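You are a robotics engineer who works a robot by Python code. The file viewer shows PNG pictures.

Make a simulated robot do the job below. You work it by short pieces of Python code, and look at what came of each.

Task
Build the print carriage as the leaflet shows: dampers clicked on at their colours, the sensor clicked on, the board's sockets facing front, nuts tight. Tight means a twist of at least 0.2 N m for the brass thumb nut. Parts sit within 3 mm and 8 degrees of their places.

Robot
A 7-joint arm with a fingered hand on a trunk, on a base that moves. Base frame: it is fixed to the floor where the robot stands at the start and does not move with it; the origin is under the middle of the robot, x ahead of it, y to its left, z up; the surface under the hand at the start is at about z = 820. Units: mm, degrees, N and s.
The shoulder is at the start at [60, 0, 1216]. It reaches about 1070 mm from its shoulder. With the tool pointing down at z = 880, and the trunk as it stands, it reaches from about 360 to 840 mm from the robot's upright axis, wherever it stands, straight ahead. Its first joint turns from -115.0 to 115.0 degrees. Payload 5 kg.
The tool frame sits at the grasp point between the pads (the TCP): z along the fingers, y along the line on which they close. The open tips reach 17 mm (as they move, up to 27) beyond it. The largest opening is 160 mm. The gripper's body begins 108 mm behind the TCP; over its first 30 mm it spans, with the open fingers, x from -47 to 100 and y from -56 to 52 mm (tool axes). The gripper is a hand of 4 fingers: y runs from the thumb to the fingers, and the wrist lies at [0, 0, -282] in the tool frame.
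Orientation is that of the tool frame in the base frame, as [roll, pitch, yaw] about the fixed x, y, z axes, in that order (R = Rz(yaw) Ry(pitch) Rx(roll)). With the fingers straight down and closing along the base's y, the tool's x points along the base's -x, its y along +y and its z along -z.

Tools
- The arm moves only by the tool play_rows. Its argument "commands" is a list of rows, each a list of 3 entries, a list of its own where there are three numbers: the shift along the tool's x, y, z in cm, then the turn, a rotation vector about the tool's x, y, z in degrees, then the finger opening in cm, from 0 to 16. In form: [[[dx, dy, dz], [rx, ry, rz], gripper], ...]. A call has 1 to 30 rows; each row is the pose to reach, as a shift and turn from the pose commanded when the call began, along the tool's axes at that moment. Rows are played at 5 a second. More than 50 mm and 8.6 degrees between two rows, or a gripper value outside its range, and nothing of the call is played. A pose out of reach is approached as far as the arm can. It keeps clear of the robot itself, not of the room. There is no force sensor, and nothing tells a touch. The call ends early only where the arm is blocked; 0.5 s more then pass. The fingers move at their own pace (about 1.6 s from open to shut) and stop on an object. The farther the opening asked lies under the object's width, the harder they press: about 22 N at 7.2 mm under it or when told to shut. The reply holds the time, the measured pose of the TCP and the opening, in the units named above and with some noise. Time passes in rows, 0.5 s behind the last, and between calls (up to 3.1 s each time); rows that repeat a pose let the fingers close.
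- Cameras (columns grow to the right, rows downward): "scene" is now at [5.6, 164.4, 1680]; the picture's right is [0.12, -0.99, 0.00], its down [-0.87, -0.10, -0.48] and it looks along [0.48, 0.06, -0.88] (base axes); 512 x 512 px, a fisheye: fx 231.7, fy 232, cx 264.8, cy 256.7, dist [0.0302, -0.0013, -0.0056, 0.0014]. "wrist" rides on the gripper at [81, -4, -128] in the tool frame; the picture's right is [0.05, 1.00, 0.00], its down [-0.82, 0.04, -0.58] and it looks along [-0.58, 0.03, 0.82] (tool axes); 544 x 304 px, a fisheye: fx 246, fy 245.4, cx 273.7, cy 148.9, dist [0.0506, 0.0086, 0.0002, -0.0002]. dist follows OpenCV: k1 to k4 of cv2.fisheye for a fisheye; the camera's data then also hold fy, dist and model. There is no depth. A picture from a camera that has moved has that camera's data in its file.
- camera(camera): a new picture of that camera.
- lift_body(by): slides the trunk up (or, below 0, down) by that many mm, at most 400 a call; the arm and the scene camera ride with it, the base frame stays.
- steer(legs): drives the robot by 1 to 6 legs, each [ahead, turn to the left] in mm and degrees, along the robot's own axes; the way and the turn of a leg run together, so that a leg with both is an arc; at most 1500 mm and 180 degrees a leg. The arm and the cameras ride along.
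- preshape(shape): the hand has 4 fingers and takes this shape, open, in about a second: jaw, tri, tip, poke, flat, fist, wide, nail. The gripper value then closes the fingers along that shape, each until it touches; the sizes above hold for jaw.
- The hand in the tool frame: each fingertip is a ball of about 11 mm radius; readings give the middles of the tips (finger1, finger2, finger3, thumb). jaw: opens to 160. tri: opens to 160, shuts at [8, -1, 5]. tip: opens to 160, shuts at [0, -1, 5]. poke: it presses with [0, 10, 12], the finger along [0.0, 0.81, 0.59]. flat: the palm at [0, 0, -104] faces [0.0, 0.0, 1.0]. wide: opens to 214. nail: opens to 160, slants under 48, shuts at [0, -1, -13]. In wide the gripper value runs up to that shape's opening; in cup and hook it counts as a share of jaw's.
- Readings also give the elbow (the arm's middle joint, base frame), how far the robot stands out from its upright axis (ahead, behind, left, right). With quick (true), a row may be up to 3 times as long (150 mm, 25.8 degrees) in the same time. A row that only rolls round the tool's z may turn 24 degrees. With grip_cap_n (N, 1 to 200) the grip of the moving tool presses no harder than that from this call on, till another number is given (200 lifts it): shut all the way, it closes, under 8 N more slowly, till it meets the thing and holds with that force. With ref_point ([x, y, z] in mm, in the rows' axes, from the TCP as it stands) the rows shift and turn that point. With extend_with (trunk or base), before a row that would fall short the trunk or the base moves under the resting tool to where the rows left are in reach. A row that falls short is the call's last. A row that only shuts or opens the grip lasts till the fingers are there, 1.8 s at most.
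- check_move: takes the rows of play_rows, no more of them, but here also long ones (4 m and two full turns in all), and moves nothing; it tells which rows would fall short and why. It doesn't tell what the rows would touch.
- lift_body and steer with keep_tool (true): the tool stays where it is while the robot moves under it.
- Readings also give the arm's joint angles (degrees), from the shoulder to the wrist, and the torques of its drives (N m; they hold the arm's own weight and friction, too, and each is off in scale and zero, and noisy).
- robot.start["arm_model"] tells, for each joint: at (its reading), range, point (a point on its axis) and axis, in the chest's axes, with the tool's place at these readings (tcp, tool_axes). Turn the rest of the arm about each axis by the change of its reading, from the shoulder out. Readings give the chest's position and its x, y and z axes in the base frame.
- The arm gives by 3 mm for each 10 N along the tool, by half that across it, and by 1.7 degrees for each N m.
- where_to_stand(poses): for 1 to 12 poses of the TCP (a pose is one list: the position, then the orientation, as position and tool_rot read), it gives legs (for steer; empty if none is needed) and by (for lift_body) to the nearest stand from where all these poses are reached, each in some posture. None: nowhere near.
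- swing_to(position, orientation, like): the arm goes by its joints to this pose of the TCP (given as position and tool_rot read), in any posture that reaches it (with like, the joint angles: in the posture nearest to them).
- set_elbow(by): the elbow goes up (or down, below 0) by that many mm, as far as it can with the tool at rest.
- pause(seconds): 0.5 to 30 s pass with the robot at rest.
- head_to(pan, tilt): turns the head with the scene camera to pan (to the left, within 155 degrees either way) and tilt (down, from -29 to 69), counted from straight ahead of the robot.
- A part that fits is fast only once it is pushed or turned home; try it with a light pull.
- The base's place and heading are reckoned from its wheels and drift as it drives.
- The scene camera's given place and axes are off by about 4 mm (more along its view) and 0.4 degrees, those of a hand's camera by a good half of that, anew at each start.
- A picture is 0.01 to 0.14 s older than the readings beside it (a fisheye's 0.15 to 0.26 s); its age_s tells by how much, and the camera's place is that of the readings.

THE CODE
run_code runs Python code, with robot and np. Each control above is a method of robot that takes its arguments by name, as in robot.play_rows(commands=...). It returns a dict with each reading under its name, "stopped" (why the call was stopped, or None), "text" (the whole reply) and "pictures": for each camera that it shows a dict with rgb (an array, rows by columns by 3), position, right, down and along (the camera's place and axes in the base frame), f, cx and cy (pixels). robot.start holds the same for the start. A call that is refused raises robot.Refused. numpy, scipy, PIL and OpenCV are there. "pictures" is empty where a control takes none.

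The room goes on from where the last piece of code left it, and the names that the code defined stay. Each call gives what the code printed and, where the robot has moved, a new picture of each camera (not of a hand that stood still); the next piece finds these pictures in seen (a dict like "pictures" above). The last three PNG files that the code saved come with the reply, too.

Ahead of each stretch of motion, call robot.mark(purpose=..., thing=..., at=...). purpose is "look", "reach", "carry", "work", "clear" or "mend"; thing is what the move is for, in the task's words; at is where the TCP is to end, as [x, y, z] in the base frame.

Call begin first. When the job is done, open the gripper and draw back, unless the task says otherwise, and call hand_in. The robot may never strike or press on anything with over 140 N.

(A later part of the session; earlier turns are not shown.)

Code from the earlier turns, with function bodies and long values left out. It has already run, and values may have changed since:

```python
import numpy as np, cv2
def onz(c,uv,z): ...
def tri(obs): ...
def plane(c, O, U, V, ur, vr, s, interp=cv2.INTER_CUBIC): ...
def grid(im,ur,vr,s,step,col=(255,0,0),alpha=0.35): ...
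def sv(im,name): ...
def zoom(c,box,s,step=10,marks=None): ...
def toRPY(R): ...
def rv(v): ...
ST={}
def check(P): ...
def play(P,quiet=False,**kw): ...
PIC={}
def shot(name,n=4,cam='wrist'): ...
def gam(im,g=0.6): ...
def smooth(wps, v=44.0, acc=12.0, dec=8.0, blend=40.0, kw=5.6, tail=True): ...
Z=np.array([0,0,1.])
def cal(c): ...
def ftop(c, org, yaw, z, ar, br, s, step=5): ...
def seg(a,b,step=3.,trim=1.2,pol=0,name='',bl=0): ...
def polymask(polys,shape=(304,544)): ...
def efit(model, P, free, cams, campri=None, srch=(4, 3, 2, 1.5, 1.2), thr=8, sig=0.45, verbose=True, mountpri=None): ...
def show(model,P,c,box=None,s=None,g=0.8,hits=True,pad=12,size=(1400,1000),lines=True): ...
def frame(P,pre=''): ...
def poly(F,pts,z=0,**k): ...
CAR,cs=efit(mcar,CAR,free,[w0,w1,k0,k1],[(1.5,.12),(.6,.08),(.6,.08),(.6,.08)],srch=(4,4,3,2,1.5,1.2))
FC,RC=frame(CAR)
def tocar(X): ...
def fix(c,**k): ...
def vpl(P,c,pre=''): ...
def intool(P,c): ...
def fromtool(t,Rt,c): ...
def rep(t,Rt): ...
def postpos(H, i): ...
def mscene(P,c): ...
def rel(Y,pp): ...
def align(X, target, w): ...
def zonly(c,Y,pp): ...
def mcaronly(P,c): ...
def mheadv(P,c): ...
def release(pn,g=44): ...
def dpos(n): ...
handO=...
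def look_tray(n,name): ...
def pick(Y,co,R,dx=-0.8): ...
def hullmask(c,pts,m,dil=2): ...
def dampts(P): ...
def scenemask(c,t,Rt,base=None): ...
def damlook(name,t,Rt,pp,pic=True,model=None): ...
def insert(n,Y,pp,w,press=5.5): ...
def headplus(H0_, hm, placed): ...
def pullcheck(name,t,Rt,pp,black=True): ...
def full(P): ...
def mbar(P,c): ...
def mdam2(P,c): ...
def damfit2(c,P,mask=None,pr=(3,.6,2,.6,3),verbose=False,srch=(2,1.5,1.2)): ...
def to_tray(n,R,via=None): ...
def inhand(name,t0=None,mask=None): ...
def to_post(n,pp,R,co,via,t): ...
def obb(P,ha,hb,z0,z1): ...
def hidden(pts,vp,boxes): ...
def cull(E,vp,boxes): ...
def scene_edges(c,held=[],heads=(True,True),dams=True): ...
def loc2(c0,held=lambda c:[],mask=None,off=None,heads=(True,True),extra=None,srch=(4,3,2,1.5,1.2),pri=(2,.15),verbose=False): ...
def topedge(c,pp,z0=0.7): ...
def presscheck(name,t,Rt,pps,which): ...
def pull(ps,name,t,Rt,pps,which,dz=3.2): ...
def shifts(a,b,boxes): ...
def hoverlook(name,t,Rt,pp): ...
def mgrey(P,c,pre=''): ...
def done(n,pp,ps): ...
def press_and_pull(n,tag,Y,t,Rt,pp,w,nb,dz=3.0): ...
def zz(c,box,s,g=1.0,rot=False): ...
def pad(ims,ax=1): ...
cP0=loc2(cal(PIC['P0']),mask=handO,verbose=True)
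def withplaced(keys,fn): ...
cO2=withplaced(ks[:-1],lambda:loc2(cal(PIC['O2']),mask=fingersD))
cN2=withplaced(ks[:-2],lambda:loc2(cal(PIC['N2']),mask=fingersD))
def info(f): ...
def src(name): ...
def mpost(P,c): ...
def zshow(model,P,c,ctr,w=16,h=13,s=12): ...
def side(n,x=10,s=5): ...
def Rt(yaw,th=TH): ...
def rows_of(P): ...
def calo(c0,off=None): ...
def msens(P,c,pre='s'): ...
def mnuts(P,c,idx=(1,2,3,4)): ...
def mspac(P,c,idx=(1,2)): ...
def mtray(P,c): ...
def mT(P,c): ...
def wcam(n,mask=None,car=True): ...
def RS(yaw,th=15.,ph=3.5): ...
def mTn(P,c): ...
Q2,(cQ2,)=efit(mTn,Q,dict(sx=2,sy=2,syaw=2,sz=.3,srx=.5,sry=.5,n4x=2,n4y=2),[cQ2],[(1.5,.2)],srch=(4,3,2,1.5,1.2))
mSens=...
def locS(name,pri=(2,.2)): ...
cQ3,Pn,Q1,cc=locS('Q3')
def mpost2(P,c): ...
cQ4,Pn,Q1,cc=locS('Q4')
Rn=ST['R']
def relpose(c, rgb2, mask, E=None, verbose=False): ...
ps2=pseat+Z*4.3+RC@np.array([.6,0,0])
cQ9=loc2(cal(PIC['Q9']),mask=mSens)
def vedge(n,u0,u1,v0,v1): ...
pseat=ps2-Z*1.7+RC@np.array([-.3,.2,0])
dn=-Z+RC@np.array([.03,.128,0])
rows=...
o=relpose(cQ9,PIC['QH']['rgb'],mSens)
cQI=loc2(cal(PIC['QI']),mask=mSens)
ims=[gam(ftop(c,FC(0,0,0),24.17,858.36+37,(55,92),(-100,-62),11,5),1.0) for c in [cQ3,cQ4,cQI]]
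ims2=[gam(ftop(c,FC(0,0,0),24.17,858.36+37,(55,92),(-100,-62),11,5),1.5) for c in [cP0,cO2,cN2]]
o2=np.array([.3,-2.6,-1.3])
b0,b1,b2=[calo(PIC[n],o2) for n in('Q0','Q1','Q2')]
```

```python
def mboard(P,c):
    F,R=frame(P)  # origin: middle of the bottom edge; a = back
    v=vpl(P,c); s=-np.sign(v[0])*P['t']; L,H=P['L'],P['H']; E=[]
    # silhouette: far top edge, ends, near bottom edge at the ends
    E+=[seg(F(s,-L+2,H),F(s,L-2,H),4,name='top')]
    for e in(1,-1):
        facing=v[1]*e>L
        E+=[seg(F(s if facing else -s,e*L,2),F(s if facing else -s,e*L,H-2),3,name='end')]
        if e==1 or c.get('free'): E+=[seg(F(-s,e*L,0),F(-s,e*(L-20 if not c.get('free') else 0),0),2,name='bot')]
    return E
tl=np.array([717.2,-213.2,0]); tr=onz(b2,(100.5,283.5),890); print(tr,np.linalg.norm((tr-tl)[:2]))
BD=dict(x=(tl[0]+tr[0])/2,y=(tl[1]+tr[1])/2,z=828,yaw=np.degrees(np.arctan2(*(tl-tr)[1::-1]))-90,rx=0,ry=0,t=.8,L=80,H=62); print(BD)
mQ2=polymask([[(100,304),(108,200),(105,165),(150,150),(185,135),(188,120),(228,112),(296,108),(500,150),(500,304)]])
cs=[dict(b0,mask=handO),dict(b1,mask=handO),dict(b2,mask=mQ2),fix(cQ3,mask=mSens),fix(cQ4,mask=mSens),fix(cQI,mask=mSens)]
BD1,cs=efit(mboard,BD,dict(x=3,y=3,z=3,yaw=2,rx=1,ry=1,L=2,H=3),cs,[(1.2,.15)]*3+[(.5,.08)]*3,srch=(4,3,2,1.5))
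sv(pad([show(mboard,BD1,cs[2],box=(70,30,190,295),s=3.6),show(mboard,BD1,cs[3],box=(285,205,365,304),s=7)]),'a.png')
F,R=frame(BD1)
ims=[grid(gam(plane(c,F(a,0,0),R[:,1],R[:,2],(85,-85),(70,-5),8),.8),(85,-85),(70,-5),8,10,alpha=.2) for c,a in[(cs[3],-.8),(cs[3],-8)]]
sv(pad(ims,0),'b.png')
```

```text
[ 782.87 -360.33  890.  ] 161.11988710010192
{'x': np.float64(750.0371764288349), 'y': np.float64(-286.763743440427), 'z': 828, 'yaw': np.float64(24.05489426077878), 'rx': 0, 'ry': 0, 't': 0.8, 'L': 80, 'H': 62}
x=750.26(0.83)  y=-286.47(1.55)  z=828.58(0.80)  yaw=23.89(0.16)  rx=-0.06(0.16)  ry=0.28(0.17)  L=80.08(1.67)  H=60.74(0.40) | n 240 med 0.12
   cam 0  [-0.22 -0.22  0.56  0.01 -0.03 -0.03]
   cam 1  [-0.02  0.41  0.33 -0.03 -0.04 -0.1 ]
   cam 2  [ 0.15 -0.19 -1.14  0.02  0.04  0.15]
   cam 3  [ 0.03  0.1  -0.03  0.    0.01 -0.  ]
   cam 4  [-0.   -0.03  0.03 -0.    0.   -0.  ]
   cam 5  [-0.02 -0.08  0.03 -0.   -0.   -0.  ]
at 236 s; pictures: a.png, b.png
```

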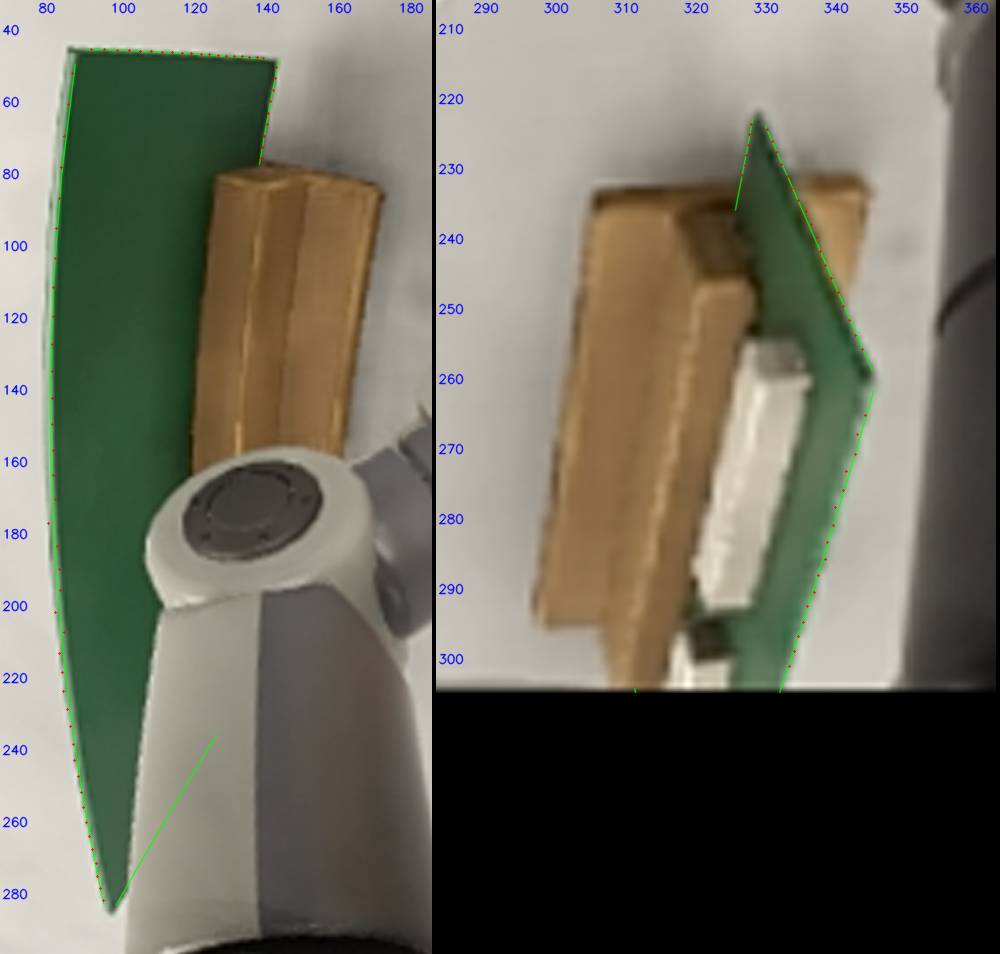

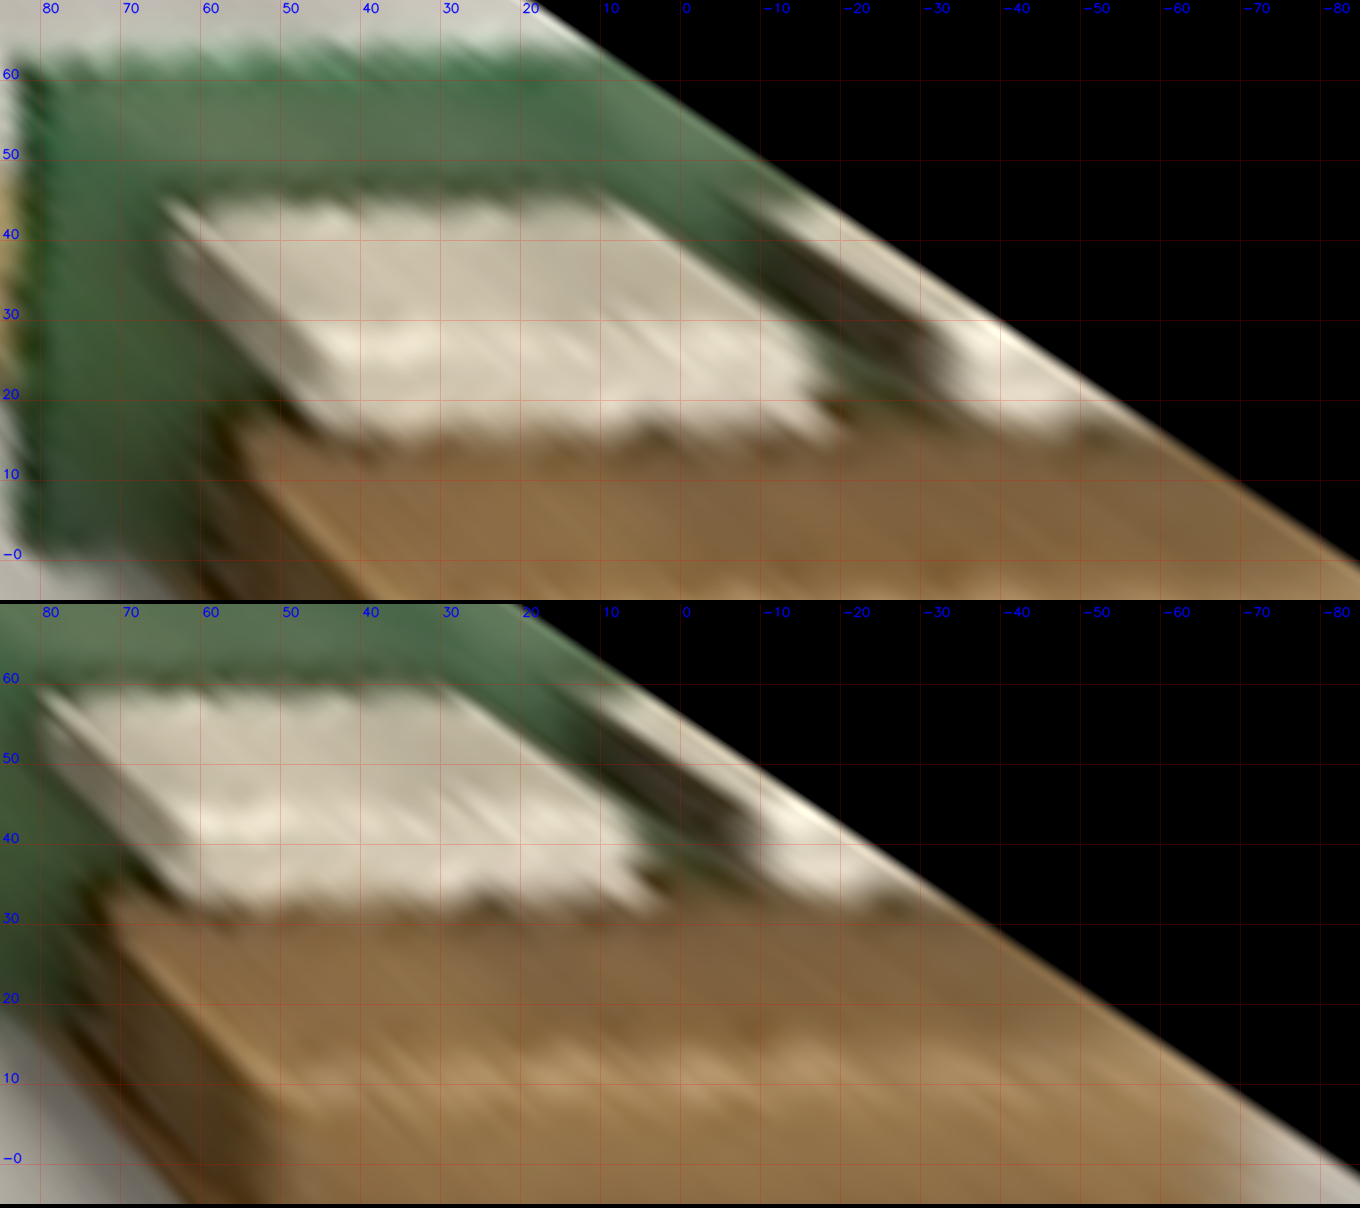

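```python
robot.mark(purpose='clear',thing='sensor',at=(pseat+Z*45).tolist())
pr=pseat-Z*1.0+RC@np.array([.5,0,0])
play([(pr,Rn,14),(pr,Rn,31),(pr,Rn,31)],quiet=True)
RB=RS(23.9,14,6); CPB=np.array([0,-1.0,4.3]); offB=np.array([-.3,2.6,1.3])
cB=np.array([BD1['x'],BD1['y'],BD1['z']+BD1['H']-5])+offB
pgB=cB-RB@CPB; print(pgB)
robot.mark(purpose='reach',thing='board',at=pgB.tolist())
P=smooth([(pr+Z*52+RC@np.array([3,0,0]),Rn,31,None,28),(pgB+Z*34+RC@np.array([-6,20,0]),RB,26,None,20),(pgB+Z*25,RB,26)])
t=check(P); print(len(P),t)
if t.startswith('every'):
    r=play(P); c=shot('R0'); s=shot('S7',cam='scene'); sv(zoom(c,(120,0,420,304),3.6,20),'a.png'); sv(zoom(s,(240,190,370,320),7,20),'b.png')
```

```text
[ 750.89 -284.6   889.88]
12 every row is in reach

t 239.9 pos [750.4, -285.6, 914.7] rot [173.5, -14.0, 115.4] grip 26.1 stopped None
   q [18.1, 63.2, 3.1, 58.0, -10.7, 79.0, -81.0] tau [-0.74, -33.98, 0.87, -10.64, 0.54, 0.11, 0.19] trunk [-825.0, 165.0]
   err [-0.49 -1.   -0.18] rot err [ 0.2  -0.24 -0.07]
at 240 s; pictures: scene, wrist, a.png, b.png
```

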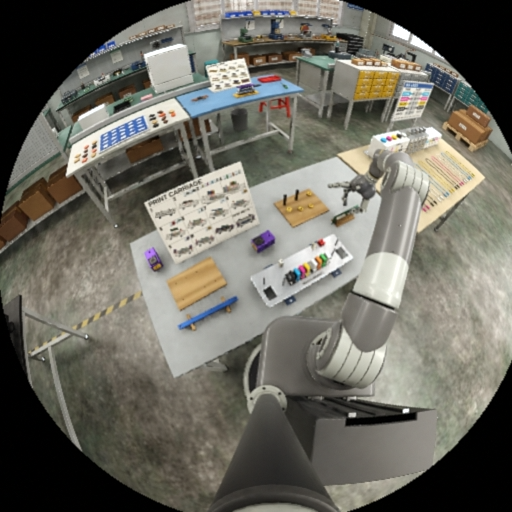

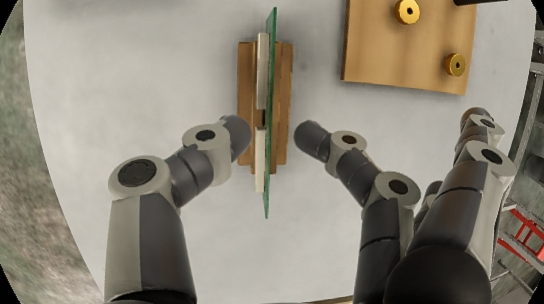

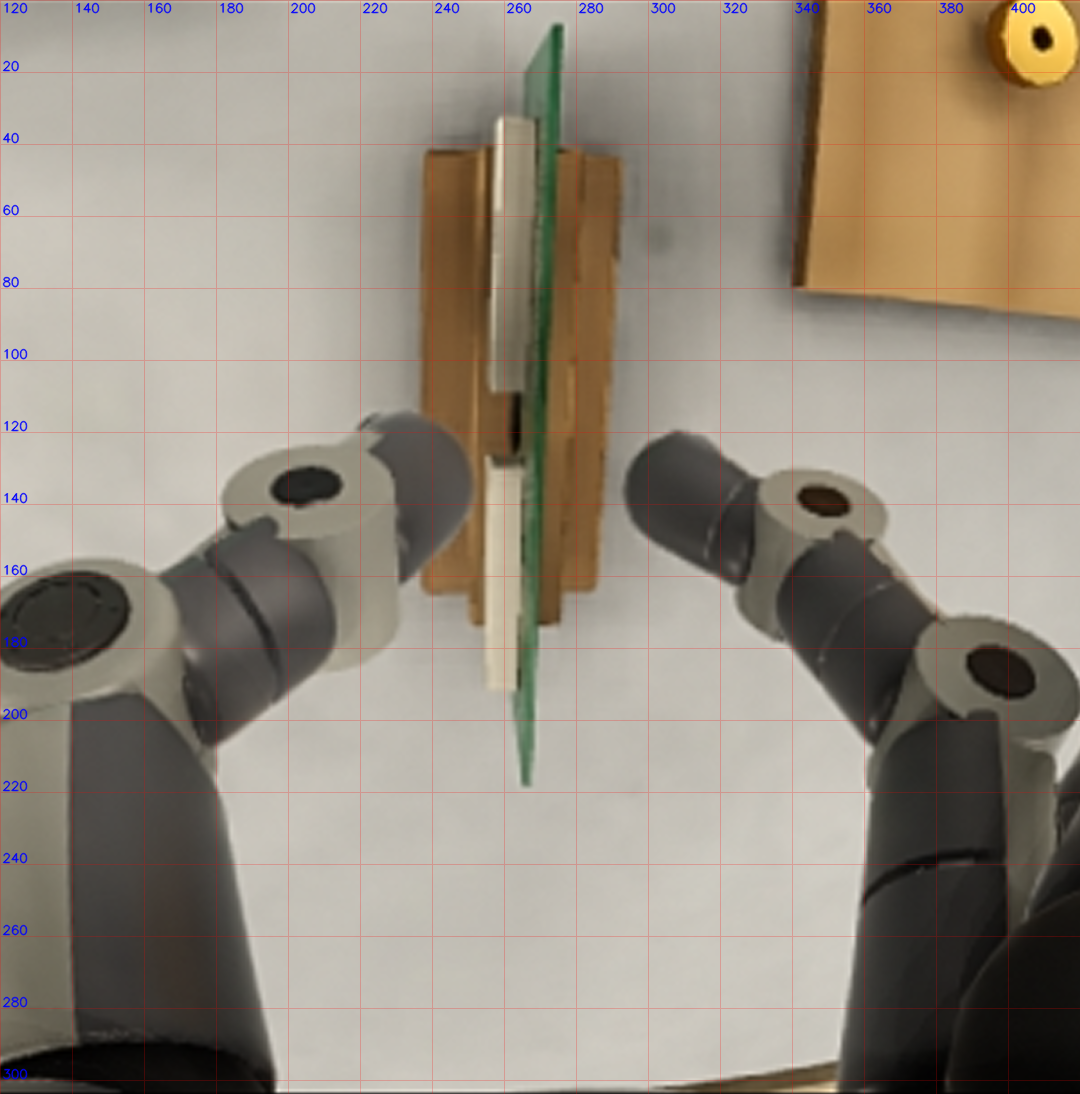

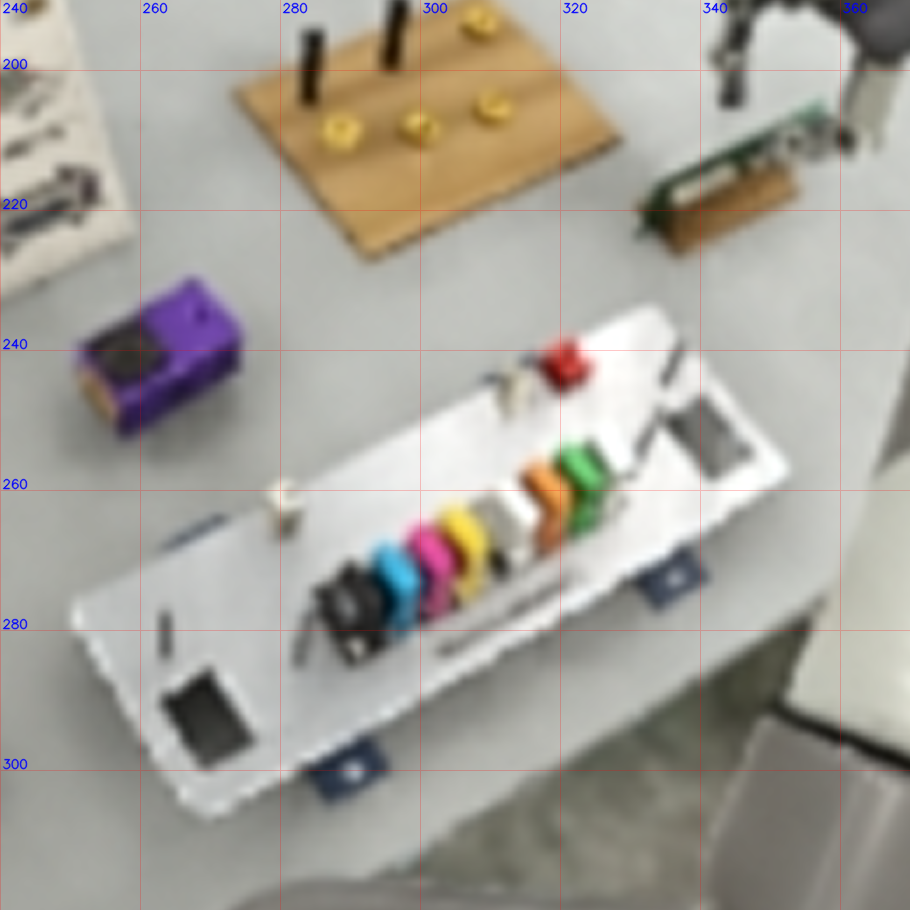

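```python
def mboard(P,c):
    F,R=frame(P); v=vpl(P,c); s=-np.sign(v[0])*P['t']; L,H,t=P['L'],P['H'],P['t']; E=[]
    E+=[seg(F(s,-L+1,H),F(s,L-1,H),4,name='top')]
    close=abs(v[0])<40
    for e in(1,-1):
        facing=v[1]*e>L
        E+=[seg(F(s if facing else -s,e*L,2),F(s if facing else -s,e*L,H-2),4,name='end')]
        if close: E+=[seg(F(-.4,e*L,H),F(.4,e*L,H),.4,0,name='tip')]
        if e==1 or c.get('free'): E+=[seg(F(-s,e*(L-1),0),F(-s,e*66,0),2,name='bot')]
    if close:
        for e in(1,-1):
            b0,b1=e*P['k0'],e*P['k1']; a=-t-P['kd']; z1=P['kz']; z0=z1-P['kh']
            E+=[seg(F(a,b0,z0),F(a,b1,z0),4,3,name='sock')]
            for b,sg in((b0,-e),(b1,e)):
                if (v[1]-b)*sg<0: E+=[seg(F(a+.8,b,z1),F(-t-1.5,b,z1),.8,.3,name='sockend')]
    return E
m26=polymask([[(85,304),(100,170),(150,150),(180,135),(183,120),(222,110),(243,112),(253,135),(245,160),(232,190),(185,208),(192,304)],[(290,135),(305,116),(372,132),(405,160),(450,100),(490,100),(520,150),(500,304),(345,304),(350,210),(320,175)]])
cR0=calo(PIC['R0'],o2); cR0['mask']=m26
BD=dict(BD1,k0=8,k1=64,kd=8,kz=45,kh=9)
cs0=[dict(b0,mask=handO),dict(b1,mask=handO),dict(b2,mask=mQ2),fix(cQ3,mask=mSens),fix(cQ4,mask=mSens),fix(cQI,mask=mSens),cR0]
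BD2,cs=efit(mboard,BD,dict(x=3,y=3,z=3,yaw=2,rx=1,ry=1,L=2,H=3,k0=2,k1=2,kd=2,kz=.5),cs0,[(1.2,.15)]*3+[(.5,.08)]*3+[(1,.15)],srch=(4,3,2,1.5))
cR0=cs[-1]; print(cR0['fp']-ST['p'])
sv(show(mboard,BD2,cR0,box=(235,0,305,230),s=5.5,g=.7),'a.png')
```

```text
x=750.88(0.52)  y=-286.77(0.65)  z=828.49(0.72)  yaw=24.23(0.11)  rx=0.06(0.15)  ry=0.17(0.14)  L=80.85(0.53)  H=60.74(0.37)  k0=8.27(0.29)  k1=64.33(0.48)  kd=8.41(0.12)  kz=44.85(0.47) | n 320 med 0.13
   cam 0  [-0.3  -0.01  0.4   0.02 -0.01 -0.02]
   cam 1  [-0.15  0.73  0.27  0.02 -0.02 -0.01]
   cam 2  [ 0.23 -0.2  -0.83 -0.04  0.    0.02]
   cam 3  [ 0.05  0.05  0.02  0.    0.   -0.  ]
   cam 4  [-0.04 -0.01  0.02 -0.01  0.01 -0.  ]
   cam 5  [ 0.   -0.09  0.06 -0.   -0.01 -0.  ]
   cam 6  [ 0.01 -0.14 -0.27  0.    0.01  0.  ]
[ 0.18 -3.48 -2.02]
at 240 s; pictures: a.png
```

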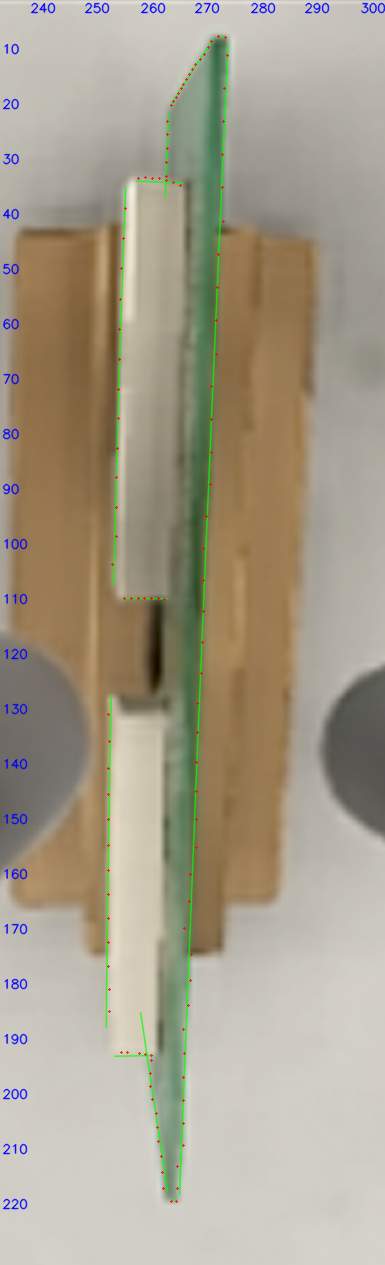

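```python
BD3,cs=efit(mboard,dict(BD2,L=80,H=60,z=BD2['z']+1.3),dict(x=3,y=3,z=3,yaw=2,rx=1,ry=1,k0=2,k1=2,kd=2,kz=1),cs0,[(1.2,.15)]*3+[(.5,.08)]*3+[(1.5,.15)],srch=(3,2,1.5))
cR0=cs[-1]; co=ST['p']-cR0['fp']; print(co)
F,_=frame(BD3); RB=RS(BD3['yaw'],14,6)
pgB=F(0,0,55)+co-RB@CPB; print(pgB)
P=smooth([(pgB,RB,22)],v=14,tail=False)
r=play(P+[(pgB,RB,0)],grip_cap_n=200); print(r['fingertips'])
c=shot('R1'); sv(zoom(c,(180,0,360,250),4.3,20),'a.png')
```

```text
x=750.40(0.46)  y=-285.84(0.42)  z=829.56(0.54)  yaw=24.24(0.11)  rx=0.05(0.15)  ry=0.11(0.14)  k0=8.04(0.27)  k1=63.83(0.31)  kd=8.34(0.12)  kz=44.46(0.86) | n 320 med 0.13
   cam 0  [-0.62  0.02  0.35  0.01  0.   -0.02]
   cam 1  [-0.66  0.71 -0.06 -0.01  0.01 -0.  ]
   cam 2  [-0.36 -0.27 -1.18 -0.06  0.02  0.02]
   cam 3  [ 0.12  0.03  0.04  0.01 -0.01 -0.  ]
   cam 4  [ 0.09 -0.05  0.09 -0.   -0.01  0.  ]
   cam 5  [ 0.11 -0.13  0.16 -0.01 -0.01 -0.  ]
   cam 6  [-0.16  0.34 -1.19  0.02 -0.02  0.01]
[-0.02  3.    2.94]
[ 751.43 -283.6   891.76]
t 242.8 pos [752.0, -283.0, 890.9] rot [173.8, -13.9, 115.7] grip 0.0 stopped None
   q [17.9, 65.2, 3.2, 57.5, -10.4, 77.2, -80.6] tau [0.22, -34.67, 1.1, -10.9, 0.4, 0.21, 0.13] trunk [-825.0, 165.0]
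   err [ 0.57  0.6  -0.86] rot err [-0.01 -0.02 -0.03]
[[29.7, 108.3, -2.6], [-0.4, 6.4, 5.5], [-29.6, 108.9, -2.5], [-0.5, -11.1, 2.9]]
at 243 s; pictures: scene, wrist, a.png
```

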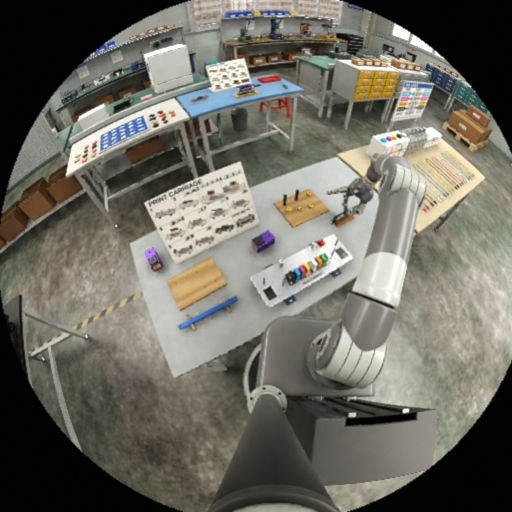

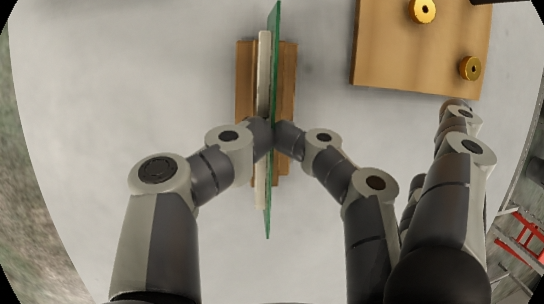

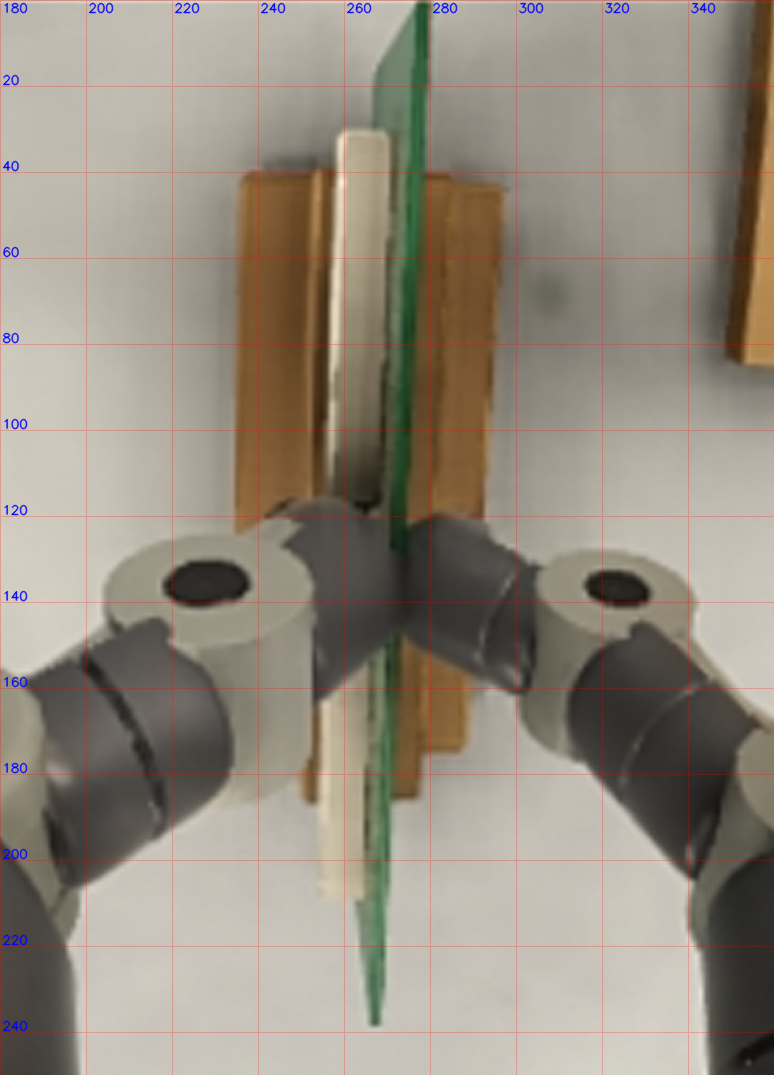

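```python
mB=polymask([[(85,304),(110,200),(122,170),(160,150),(200,135),(205,122),(245,114),(300,116),(345,128),(400,170),(425,100),(490,95),(520,150),(500,304),(340,304),(335,200),(300,175),(285,160),(250,165),(235,195),(200,215),(202,304)]])
cR1=calo(PIC['R1'],cR0['position']-cal(PIC['R0'])['position']); cR1['mask']=mB
BD4,(cR1,)=efit(mboard,BD3,dict(x=2,y=2,z=2,yaw=1,rx=1,ry=1),[cR1],srch=(4,3,2,1.5))
tB,RtB=intool(BD4,cR1); print(tB)
Rp=rv([0,0,24.17])@RtB.T; ph_=FC(72.1,0,48)+RC@np.array([.4,2.2,1.5])-Rp@tB; print(ph_,toRPY(Rp))
robot.mark(purpose='carry',thing='board',at=(ph_-Z*48).tolist())
p0=ST['p'].copy()
P=smooth([(p0+Z*26,ST['R'],0,14,3),(p0+Z*86,ST['R'],0,None,40),(ph_+Z*10+RC@np.array([8,-60,0]),Rp,0,None,40),(ph_,Rp,0)],v=40)
t=check(P); print(len(P),t)
if t.startswith('every'):
    r=play(P+[P[-1]]); print(r['fingertips']); c=shot('R2'); sv(zoom(c,(120,0,400,260),4.3,20),'a.png')
```

```text
x=750.22(0.15)  y=-285.74(0.27)  z=830.68(0.49)  yaw=24.28(0.06)  rx=-0.65(0.49)  ry=0.24(0.20) | n 88 med 0.14
[-13.34  -7.42  55.88]
[546.81 -13.54 965.78] [173.29 -14.37 115.67]
17 every row is in reach

t 246.5 pos [547.0, -14.2, 965.3] rot [173.2, -14.4, 115.5] grip 0.0 stopped None
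   q [6.5, 24.8, 9.5, 124.1, 9.3, 41.7, -62.1] tau [-0.46, -19.61, 0.75, -8.05, 0.22, 0.09, 0.12] trunk [-825.0, 165.0]
   err [ 0.19 -0.66 -0.48] rot err [ 0.07 -0.07 -0.19]
[[31.2, 94.0, 4.3], [-0.4, 6.4, 5.5], [-29.8, 95.5, 3.6], [-0.5, -11.1, 2.9]]
at 247 s; pictures: scene, wrist, a.png
```

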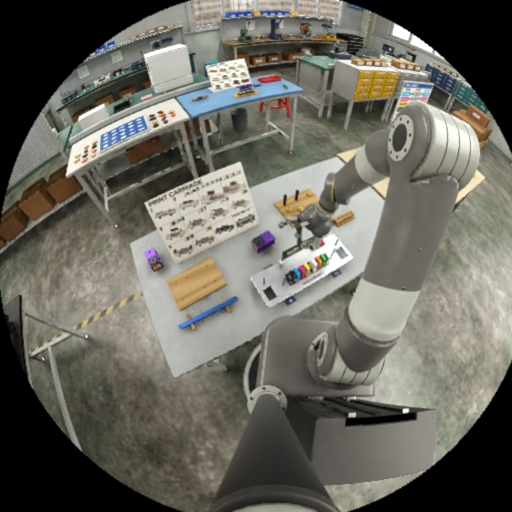

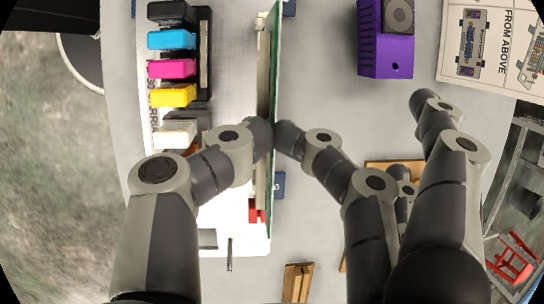

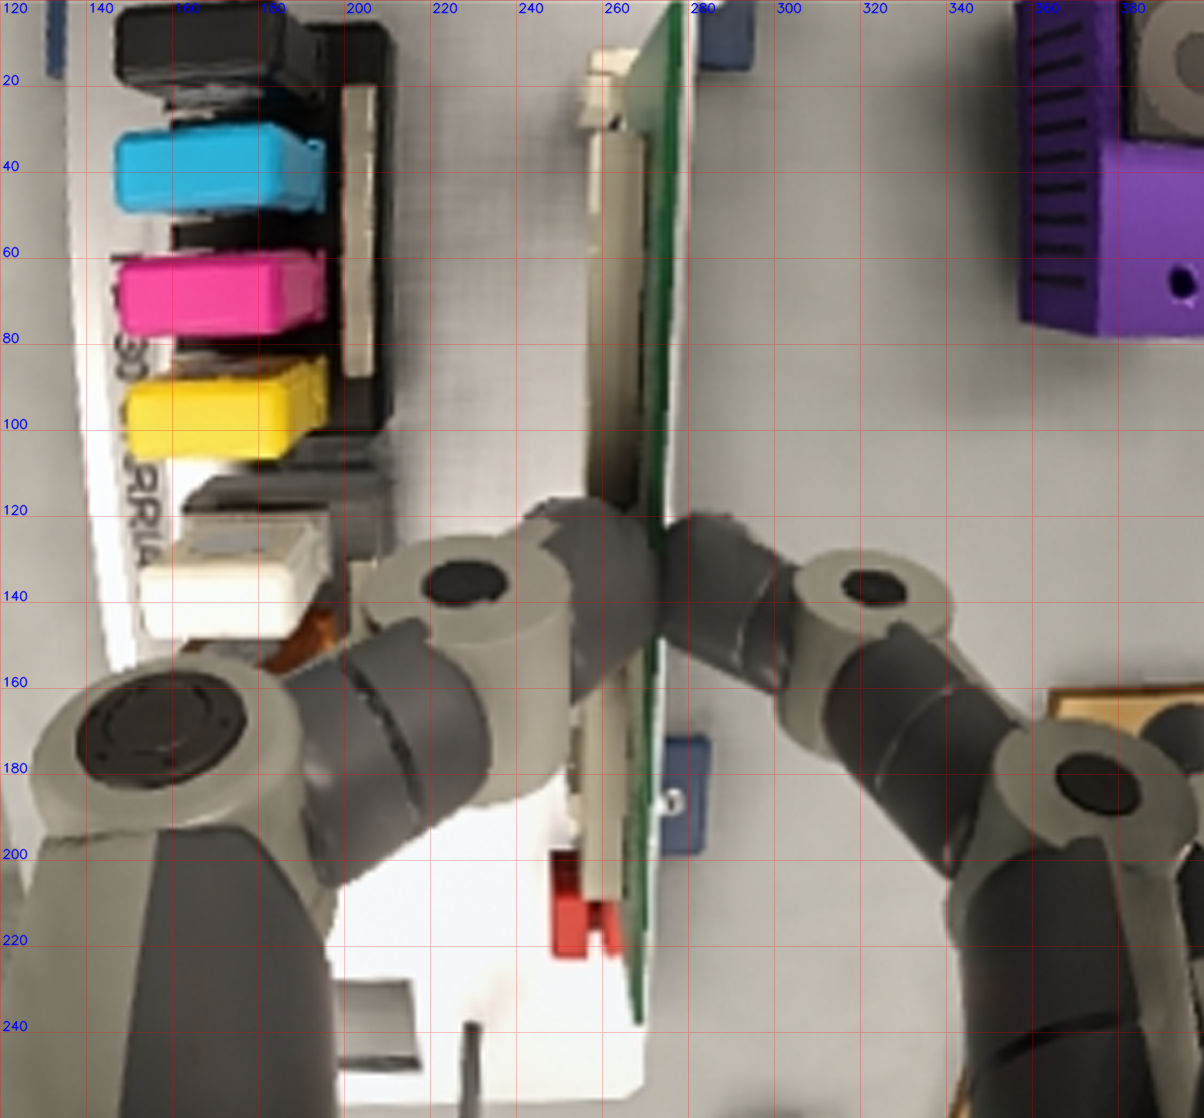

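```python
mB2=mB|polymask([[(256,28),(262,14),(272,0),(284,0),(276,120),(272,245),(262,245),(252,210),(252,120)]])
def locB(name,pri=(2,.2)):
    c=loc2(cal(PIC[name]),mask=mB2,verbose=True,pri=pri)
    P0=dict(BD3,**fromtool(tB,RtB,c))
    Pn,(cc,)=efit(mboard,P0,dict(x=2,y=2,z=1.,yaw=2,rx=2,ry=2),[fix(c,mask=mB)],srch=(3,2,1.5,1.2))
    F,R_=frame(Pn)
    print('bottom L',tocar(F(0,80,0))-[72.1,80,0],'R',tocar(F(0,-80,0))-[72.1,-80,0],'top',tocar(F(0,0,60))-[72.1,0,60],'intool',intool(Pn,c)[0],'cmd-model',RC.T@(ST['p']-c['fp']))
    return c,Pn,cc
cR2,Pn,cc=locB('R2')
def mclip(P,c):
    E=[]
    for s in(1,-1):
        F=lambda a,b,z:FC(P['a']+a,s*b,z)
        for z in (P['h'],):
            E+=poly(lambda a,b,zz:F(a,b,zz),[(-8,P['b0']),(8,P['b0']),(8,P['b2']),(-8,P['b2'])],z)+[seg(F(-8,P['b1'],z),F(8,P['b1'],z)),seg(F(-3.1,P['b0'],z),F(-3.1,P['b1'],z)),seg(F(3.1,P['b0'],z),F(3.1,P['b1'],z))]
    return E
CL=dict(a=72.1,h=38,b0=73.6,b1=80.2,b2=85.4)
sv(pad([show(lambda P,c:mboard(P,c)+mclip(CL,c),Pn,cc,box=(248,0,288,50),s=16,g=1.2),gam(zoom(cc,(248,0,288,50),16,10),1.3)]),'a.png')
sv(show(lambda P,c:cR2['E']+mboard(Pn,c),CAR,cR2,box=(120,0,320,265),s=4),'b.png')
```

```text
| n 425 med 0.15
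   cam 0  [-0.7   0.79 -0.19 -0.18 -0.31  0.15]
x=545.73(0.17)  y=-14.91(0.33)  z=906.71(0.51)  yaw=24.71(0.08)  rx=0.75(0.62)  ry=-0.24(0.24) | n 88 med 0.16
bottom L [-1.04  0.34 49.15] R [ 0.47  0.36 47.54] top [-0.83 -0.26 48.34] intool [-12.97  -7.24  55.71] cmd-model [1.03 1.95 1.43]
at 247 s; pictures: a.png, b.png
```

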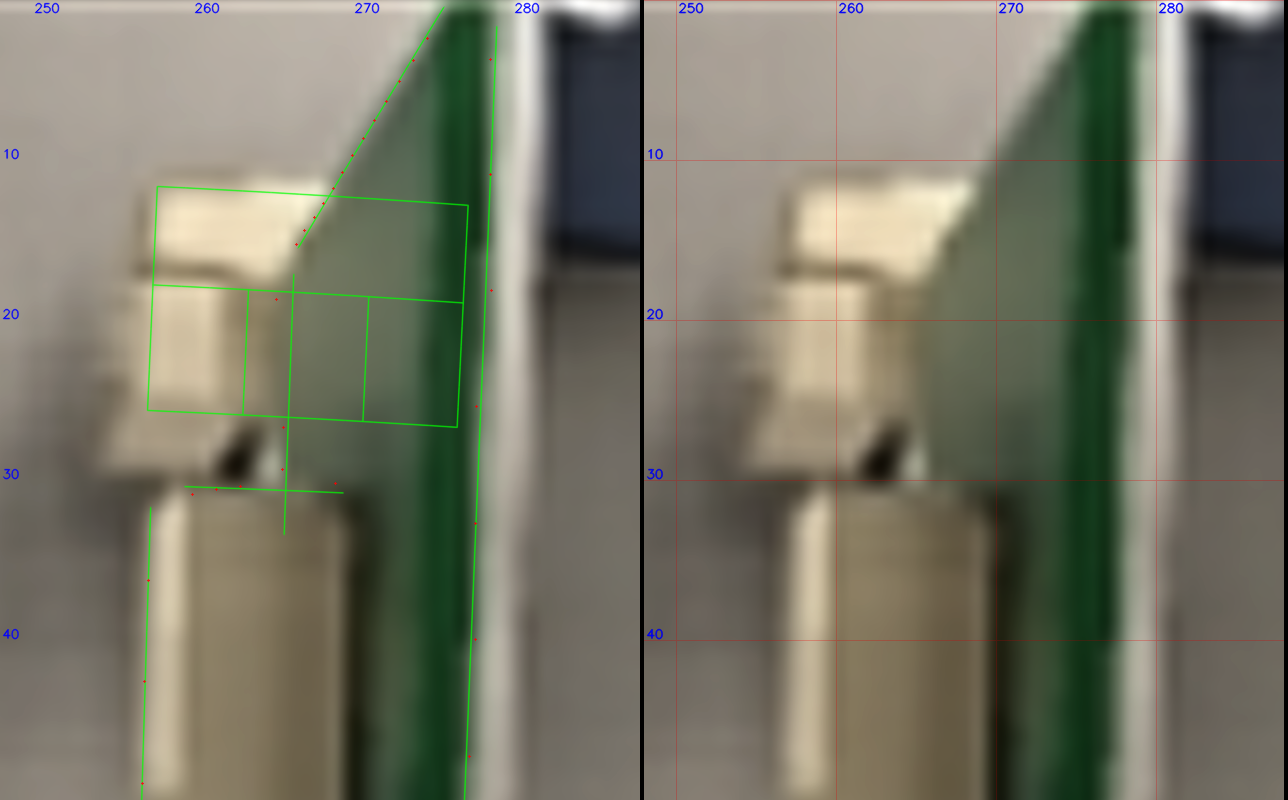

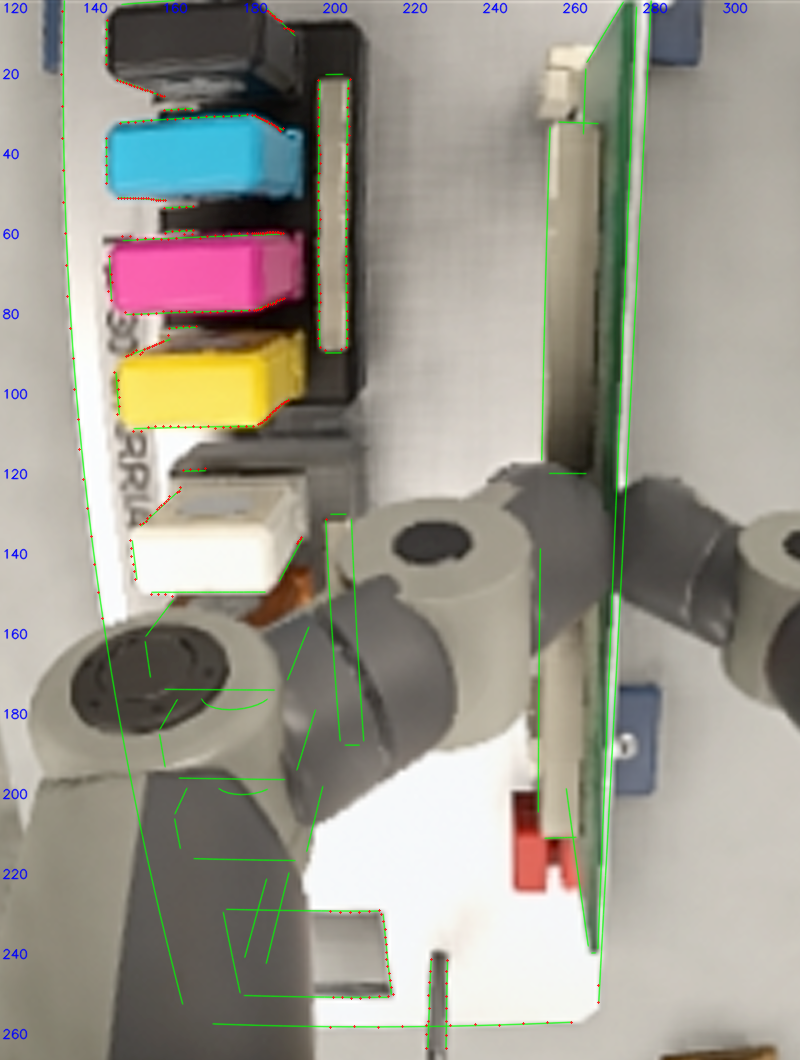

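```python
align.co=ST['p']-cR2['fp']
def werr(P,yaw0=24.17): 
    w=RC.T@[P['rx'],P['ry'],0]; w[2]=P['yaw']-yaw0; return w
print(werr(Pn))
pn,Rn=align(frame(Pn)[0](0,0,0),FC(71.85,.3,41.5),werr(Pn,24.35)*[.9,.8,1])
r=play(smooth([(pn,Rn,0)],v=6)+[(pn,Rn,0)]); c=shot('R3')
cR3,Pn,cc=locB('R3')
sv(pad([show(lambda P,c:mboard(P,c)+mclip(CL,c),Pn,cc,box=(248,0,288,50),s=16,g=1.2),gam(zoom(cc,(248,0,288,50),16,10),1.3)]),'a.png')
sv(pad([show(lambda P,c:mboard(P,c)+mclip(CL,c),Pn,cc,box=(240,165,280,245),s=11,g=1.2),gam(zoom(cc,(240,165,280,245),11,10),1.3)]),'b.png')
```

```text
[ 0.58 -0.53  0.54]
t 247.5 pos [548.5, -14.6, 958.3] rot [173.5, -14.0, 115.5] grip 0.0 stopped None
   q [5.9, 25.8, 9.3, 124.2, 9.4, 40.2, -61.3] tau [-0.58, -19.36, 0.9, -7.23, 0.05, -0.13, 0.26] trunk [-825.0, 165.0]
   err [ 1.47 -1.67 -0.64] rot err [ 0.23 -0.15  0.24]
 | n 416 med 0.16
   cam 0  [-1.62  0.93  0.08  0.01 -0.31  0.16]
x=545.39(0.18)  y=-14.84(0.34)  z=899.51(0.52)  yaw=24.76(0.07)  rx=0.40(0.62)  ry=-0.09(0.24) | n 89 med 0.16
bottom L [-1.39  0.55 41.59] R [ 0.26  0.57 40.7 ] top [-0.82  0.22 41.14] intool [-13.13  -7.25  55.82] cmd-model [1.56 1.79 1.64]
at 247 s; pictures: scene, wrist, a.png, b.png
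```

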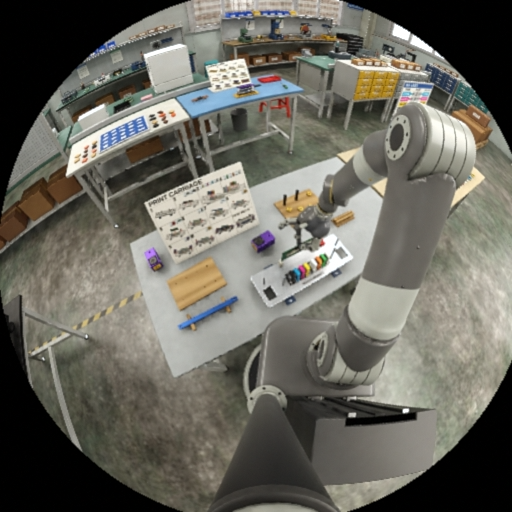

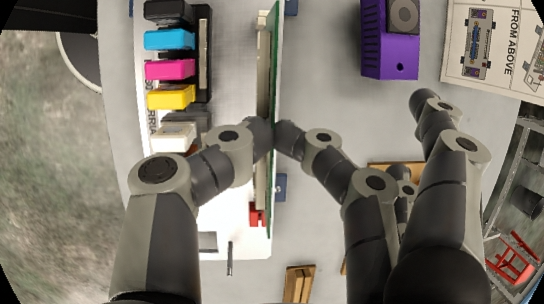

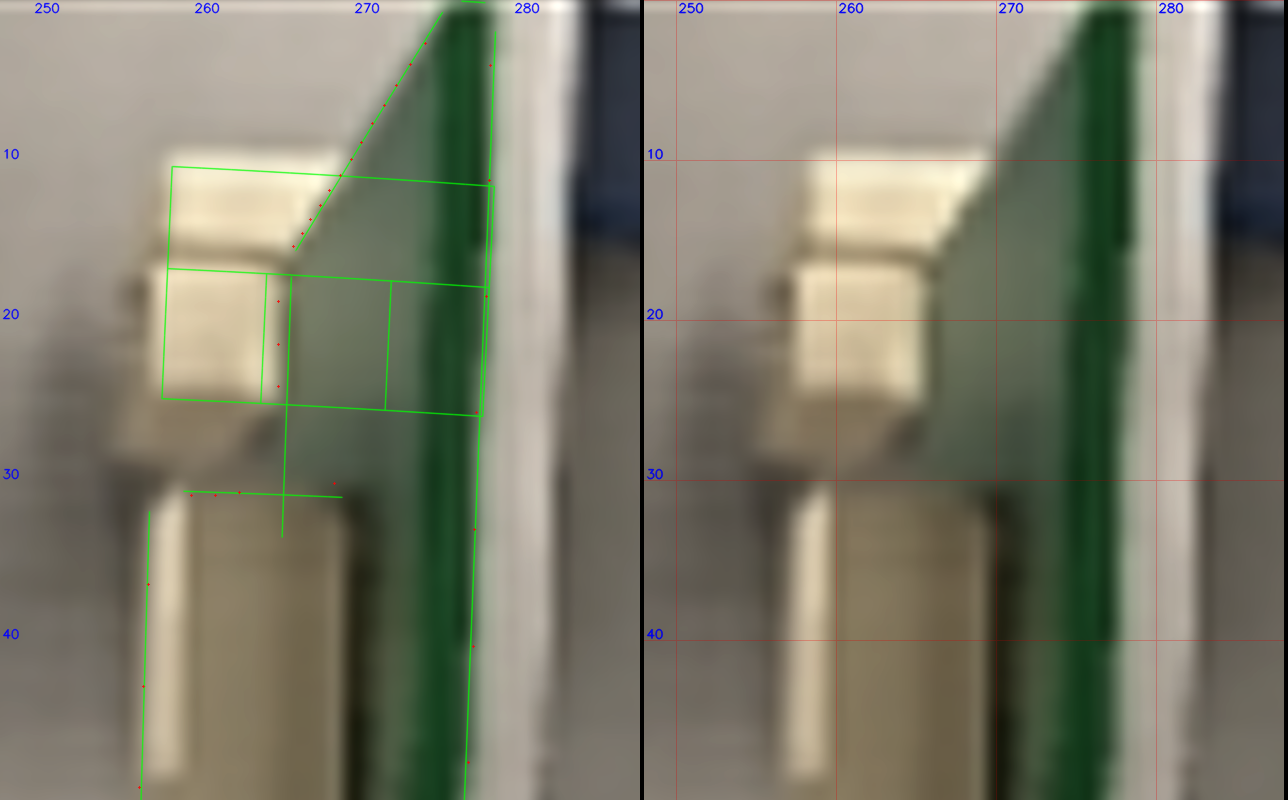

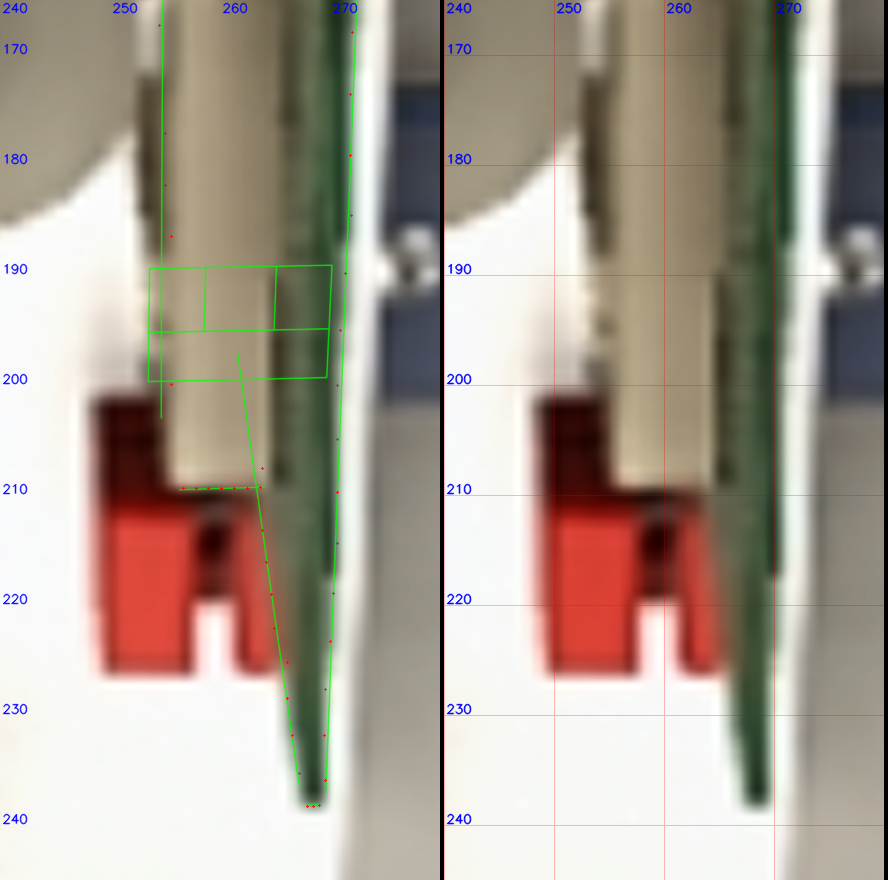

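```python
robot.mark(purpose='work',thing='board',at=(ST['p']-Z*41).tolist())
p0=ST['p']+RC@np.array([.35,-.2,0]); Rn=rv([0,0,-.15])@ST['R']
r=play([(p0-Z*d,Rn,0) for d in(1,2.7,4.7,7,9.3,10,10)]); c=shot('R4')
cR4,Pn,cc=locB('R4')
sv(pad([show(lambda P,c:mboard(P,c)+mclip(CL,c),Pn,cc,box=(248,0,288,50),s=12,g=1.2),gam(zoom(cc,(248,0,288,50),12,10),1.3),gam(zoom(cc,(240,165,280,245),8,10),1.3)]),'a.png')
```

```text
t 248.9 pos [547.5, -13.3, 947.0] rot [173.7, -14.0, 114.9] grip 0.0 stopped None
   q [5.9, 27.1, 9.4, 124.2, 10.2, 38.7, -60.9] tau [-0.39, -20.92, 1.68, -7.6, 0.35, -0.02, 0.07] trunk [-825.0, 165.0]
   err [ 0.07 -0.33 -1.94] rot err [ 0.15  0.03 -0.16]
 | n 408 med 0.17
   cam 0  [-0.36  1.63 -0.47  0.06 -0.28  0.14]
x=546.18(0.20)  y=-14.10(0.37)  z=888.89(0.56)  yaw=24.34(0.09)  rx=-0.15(0.67)  ry=0.24(0.26) | n 94 med 0.22
bottom L [ 0.22  0.91 30.48] R [ 0.7   0.92 30.58] top [ 0.75  0.96 30.53] intool [-13.38  -7.66  55.89] cmd-model [0.42 1.05 2.08]
at 249 s; pictures: scene, wrist, a.png
```

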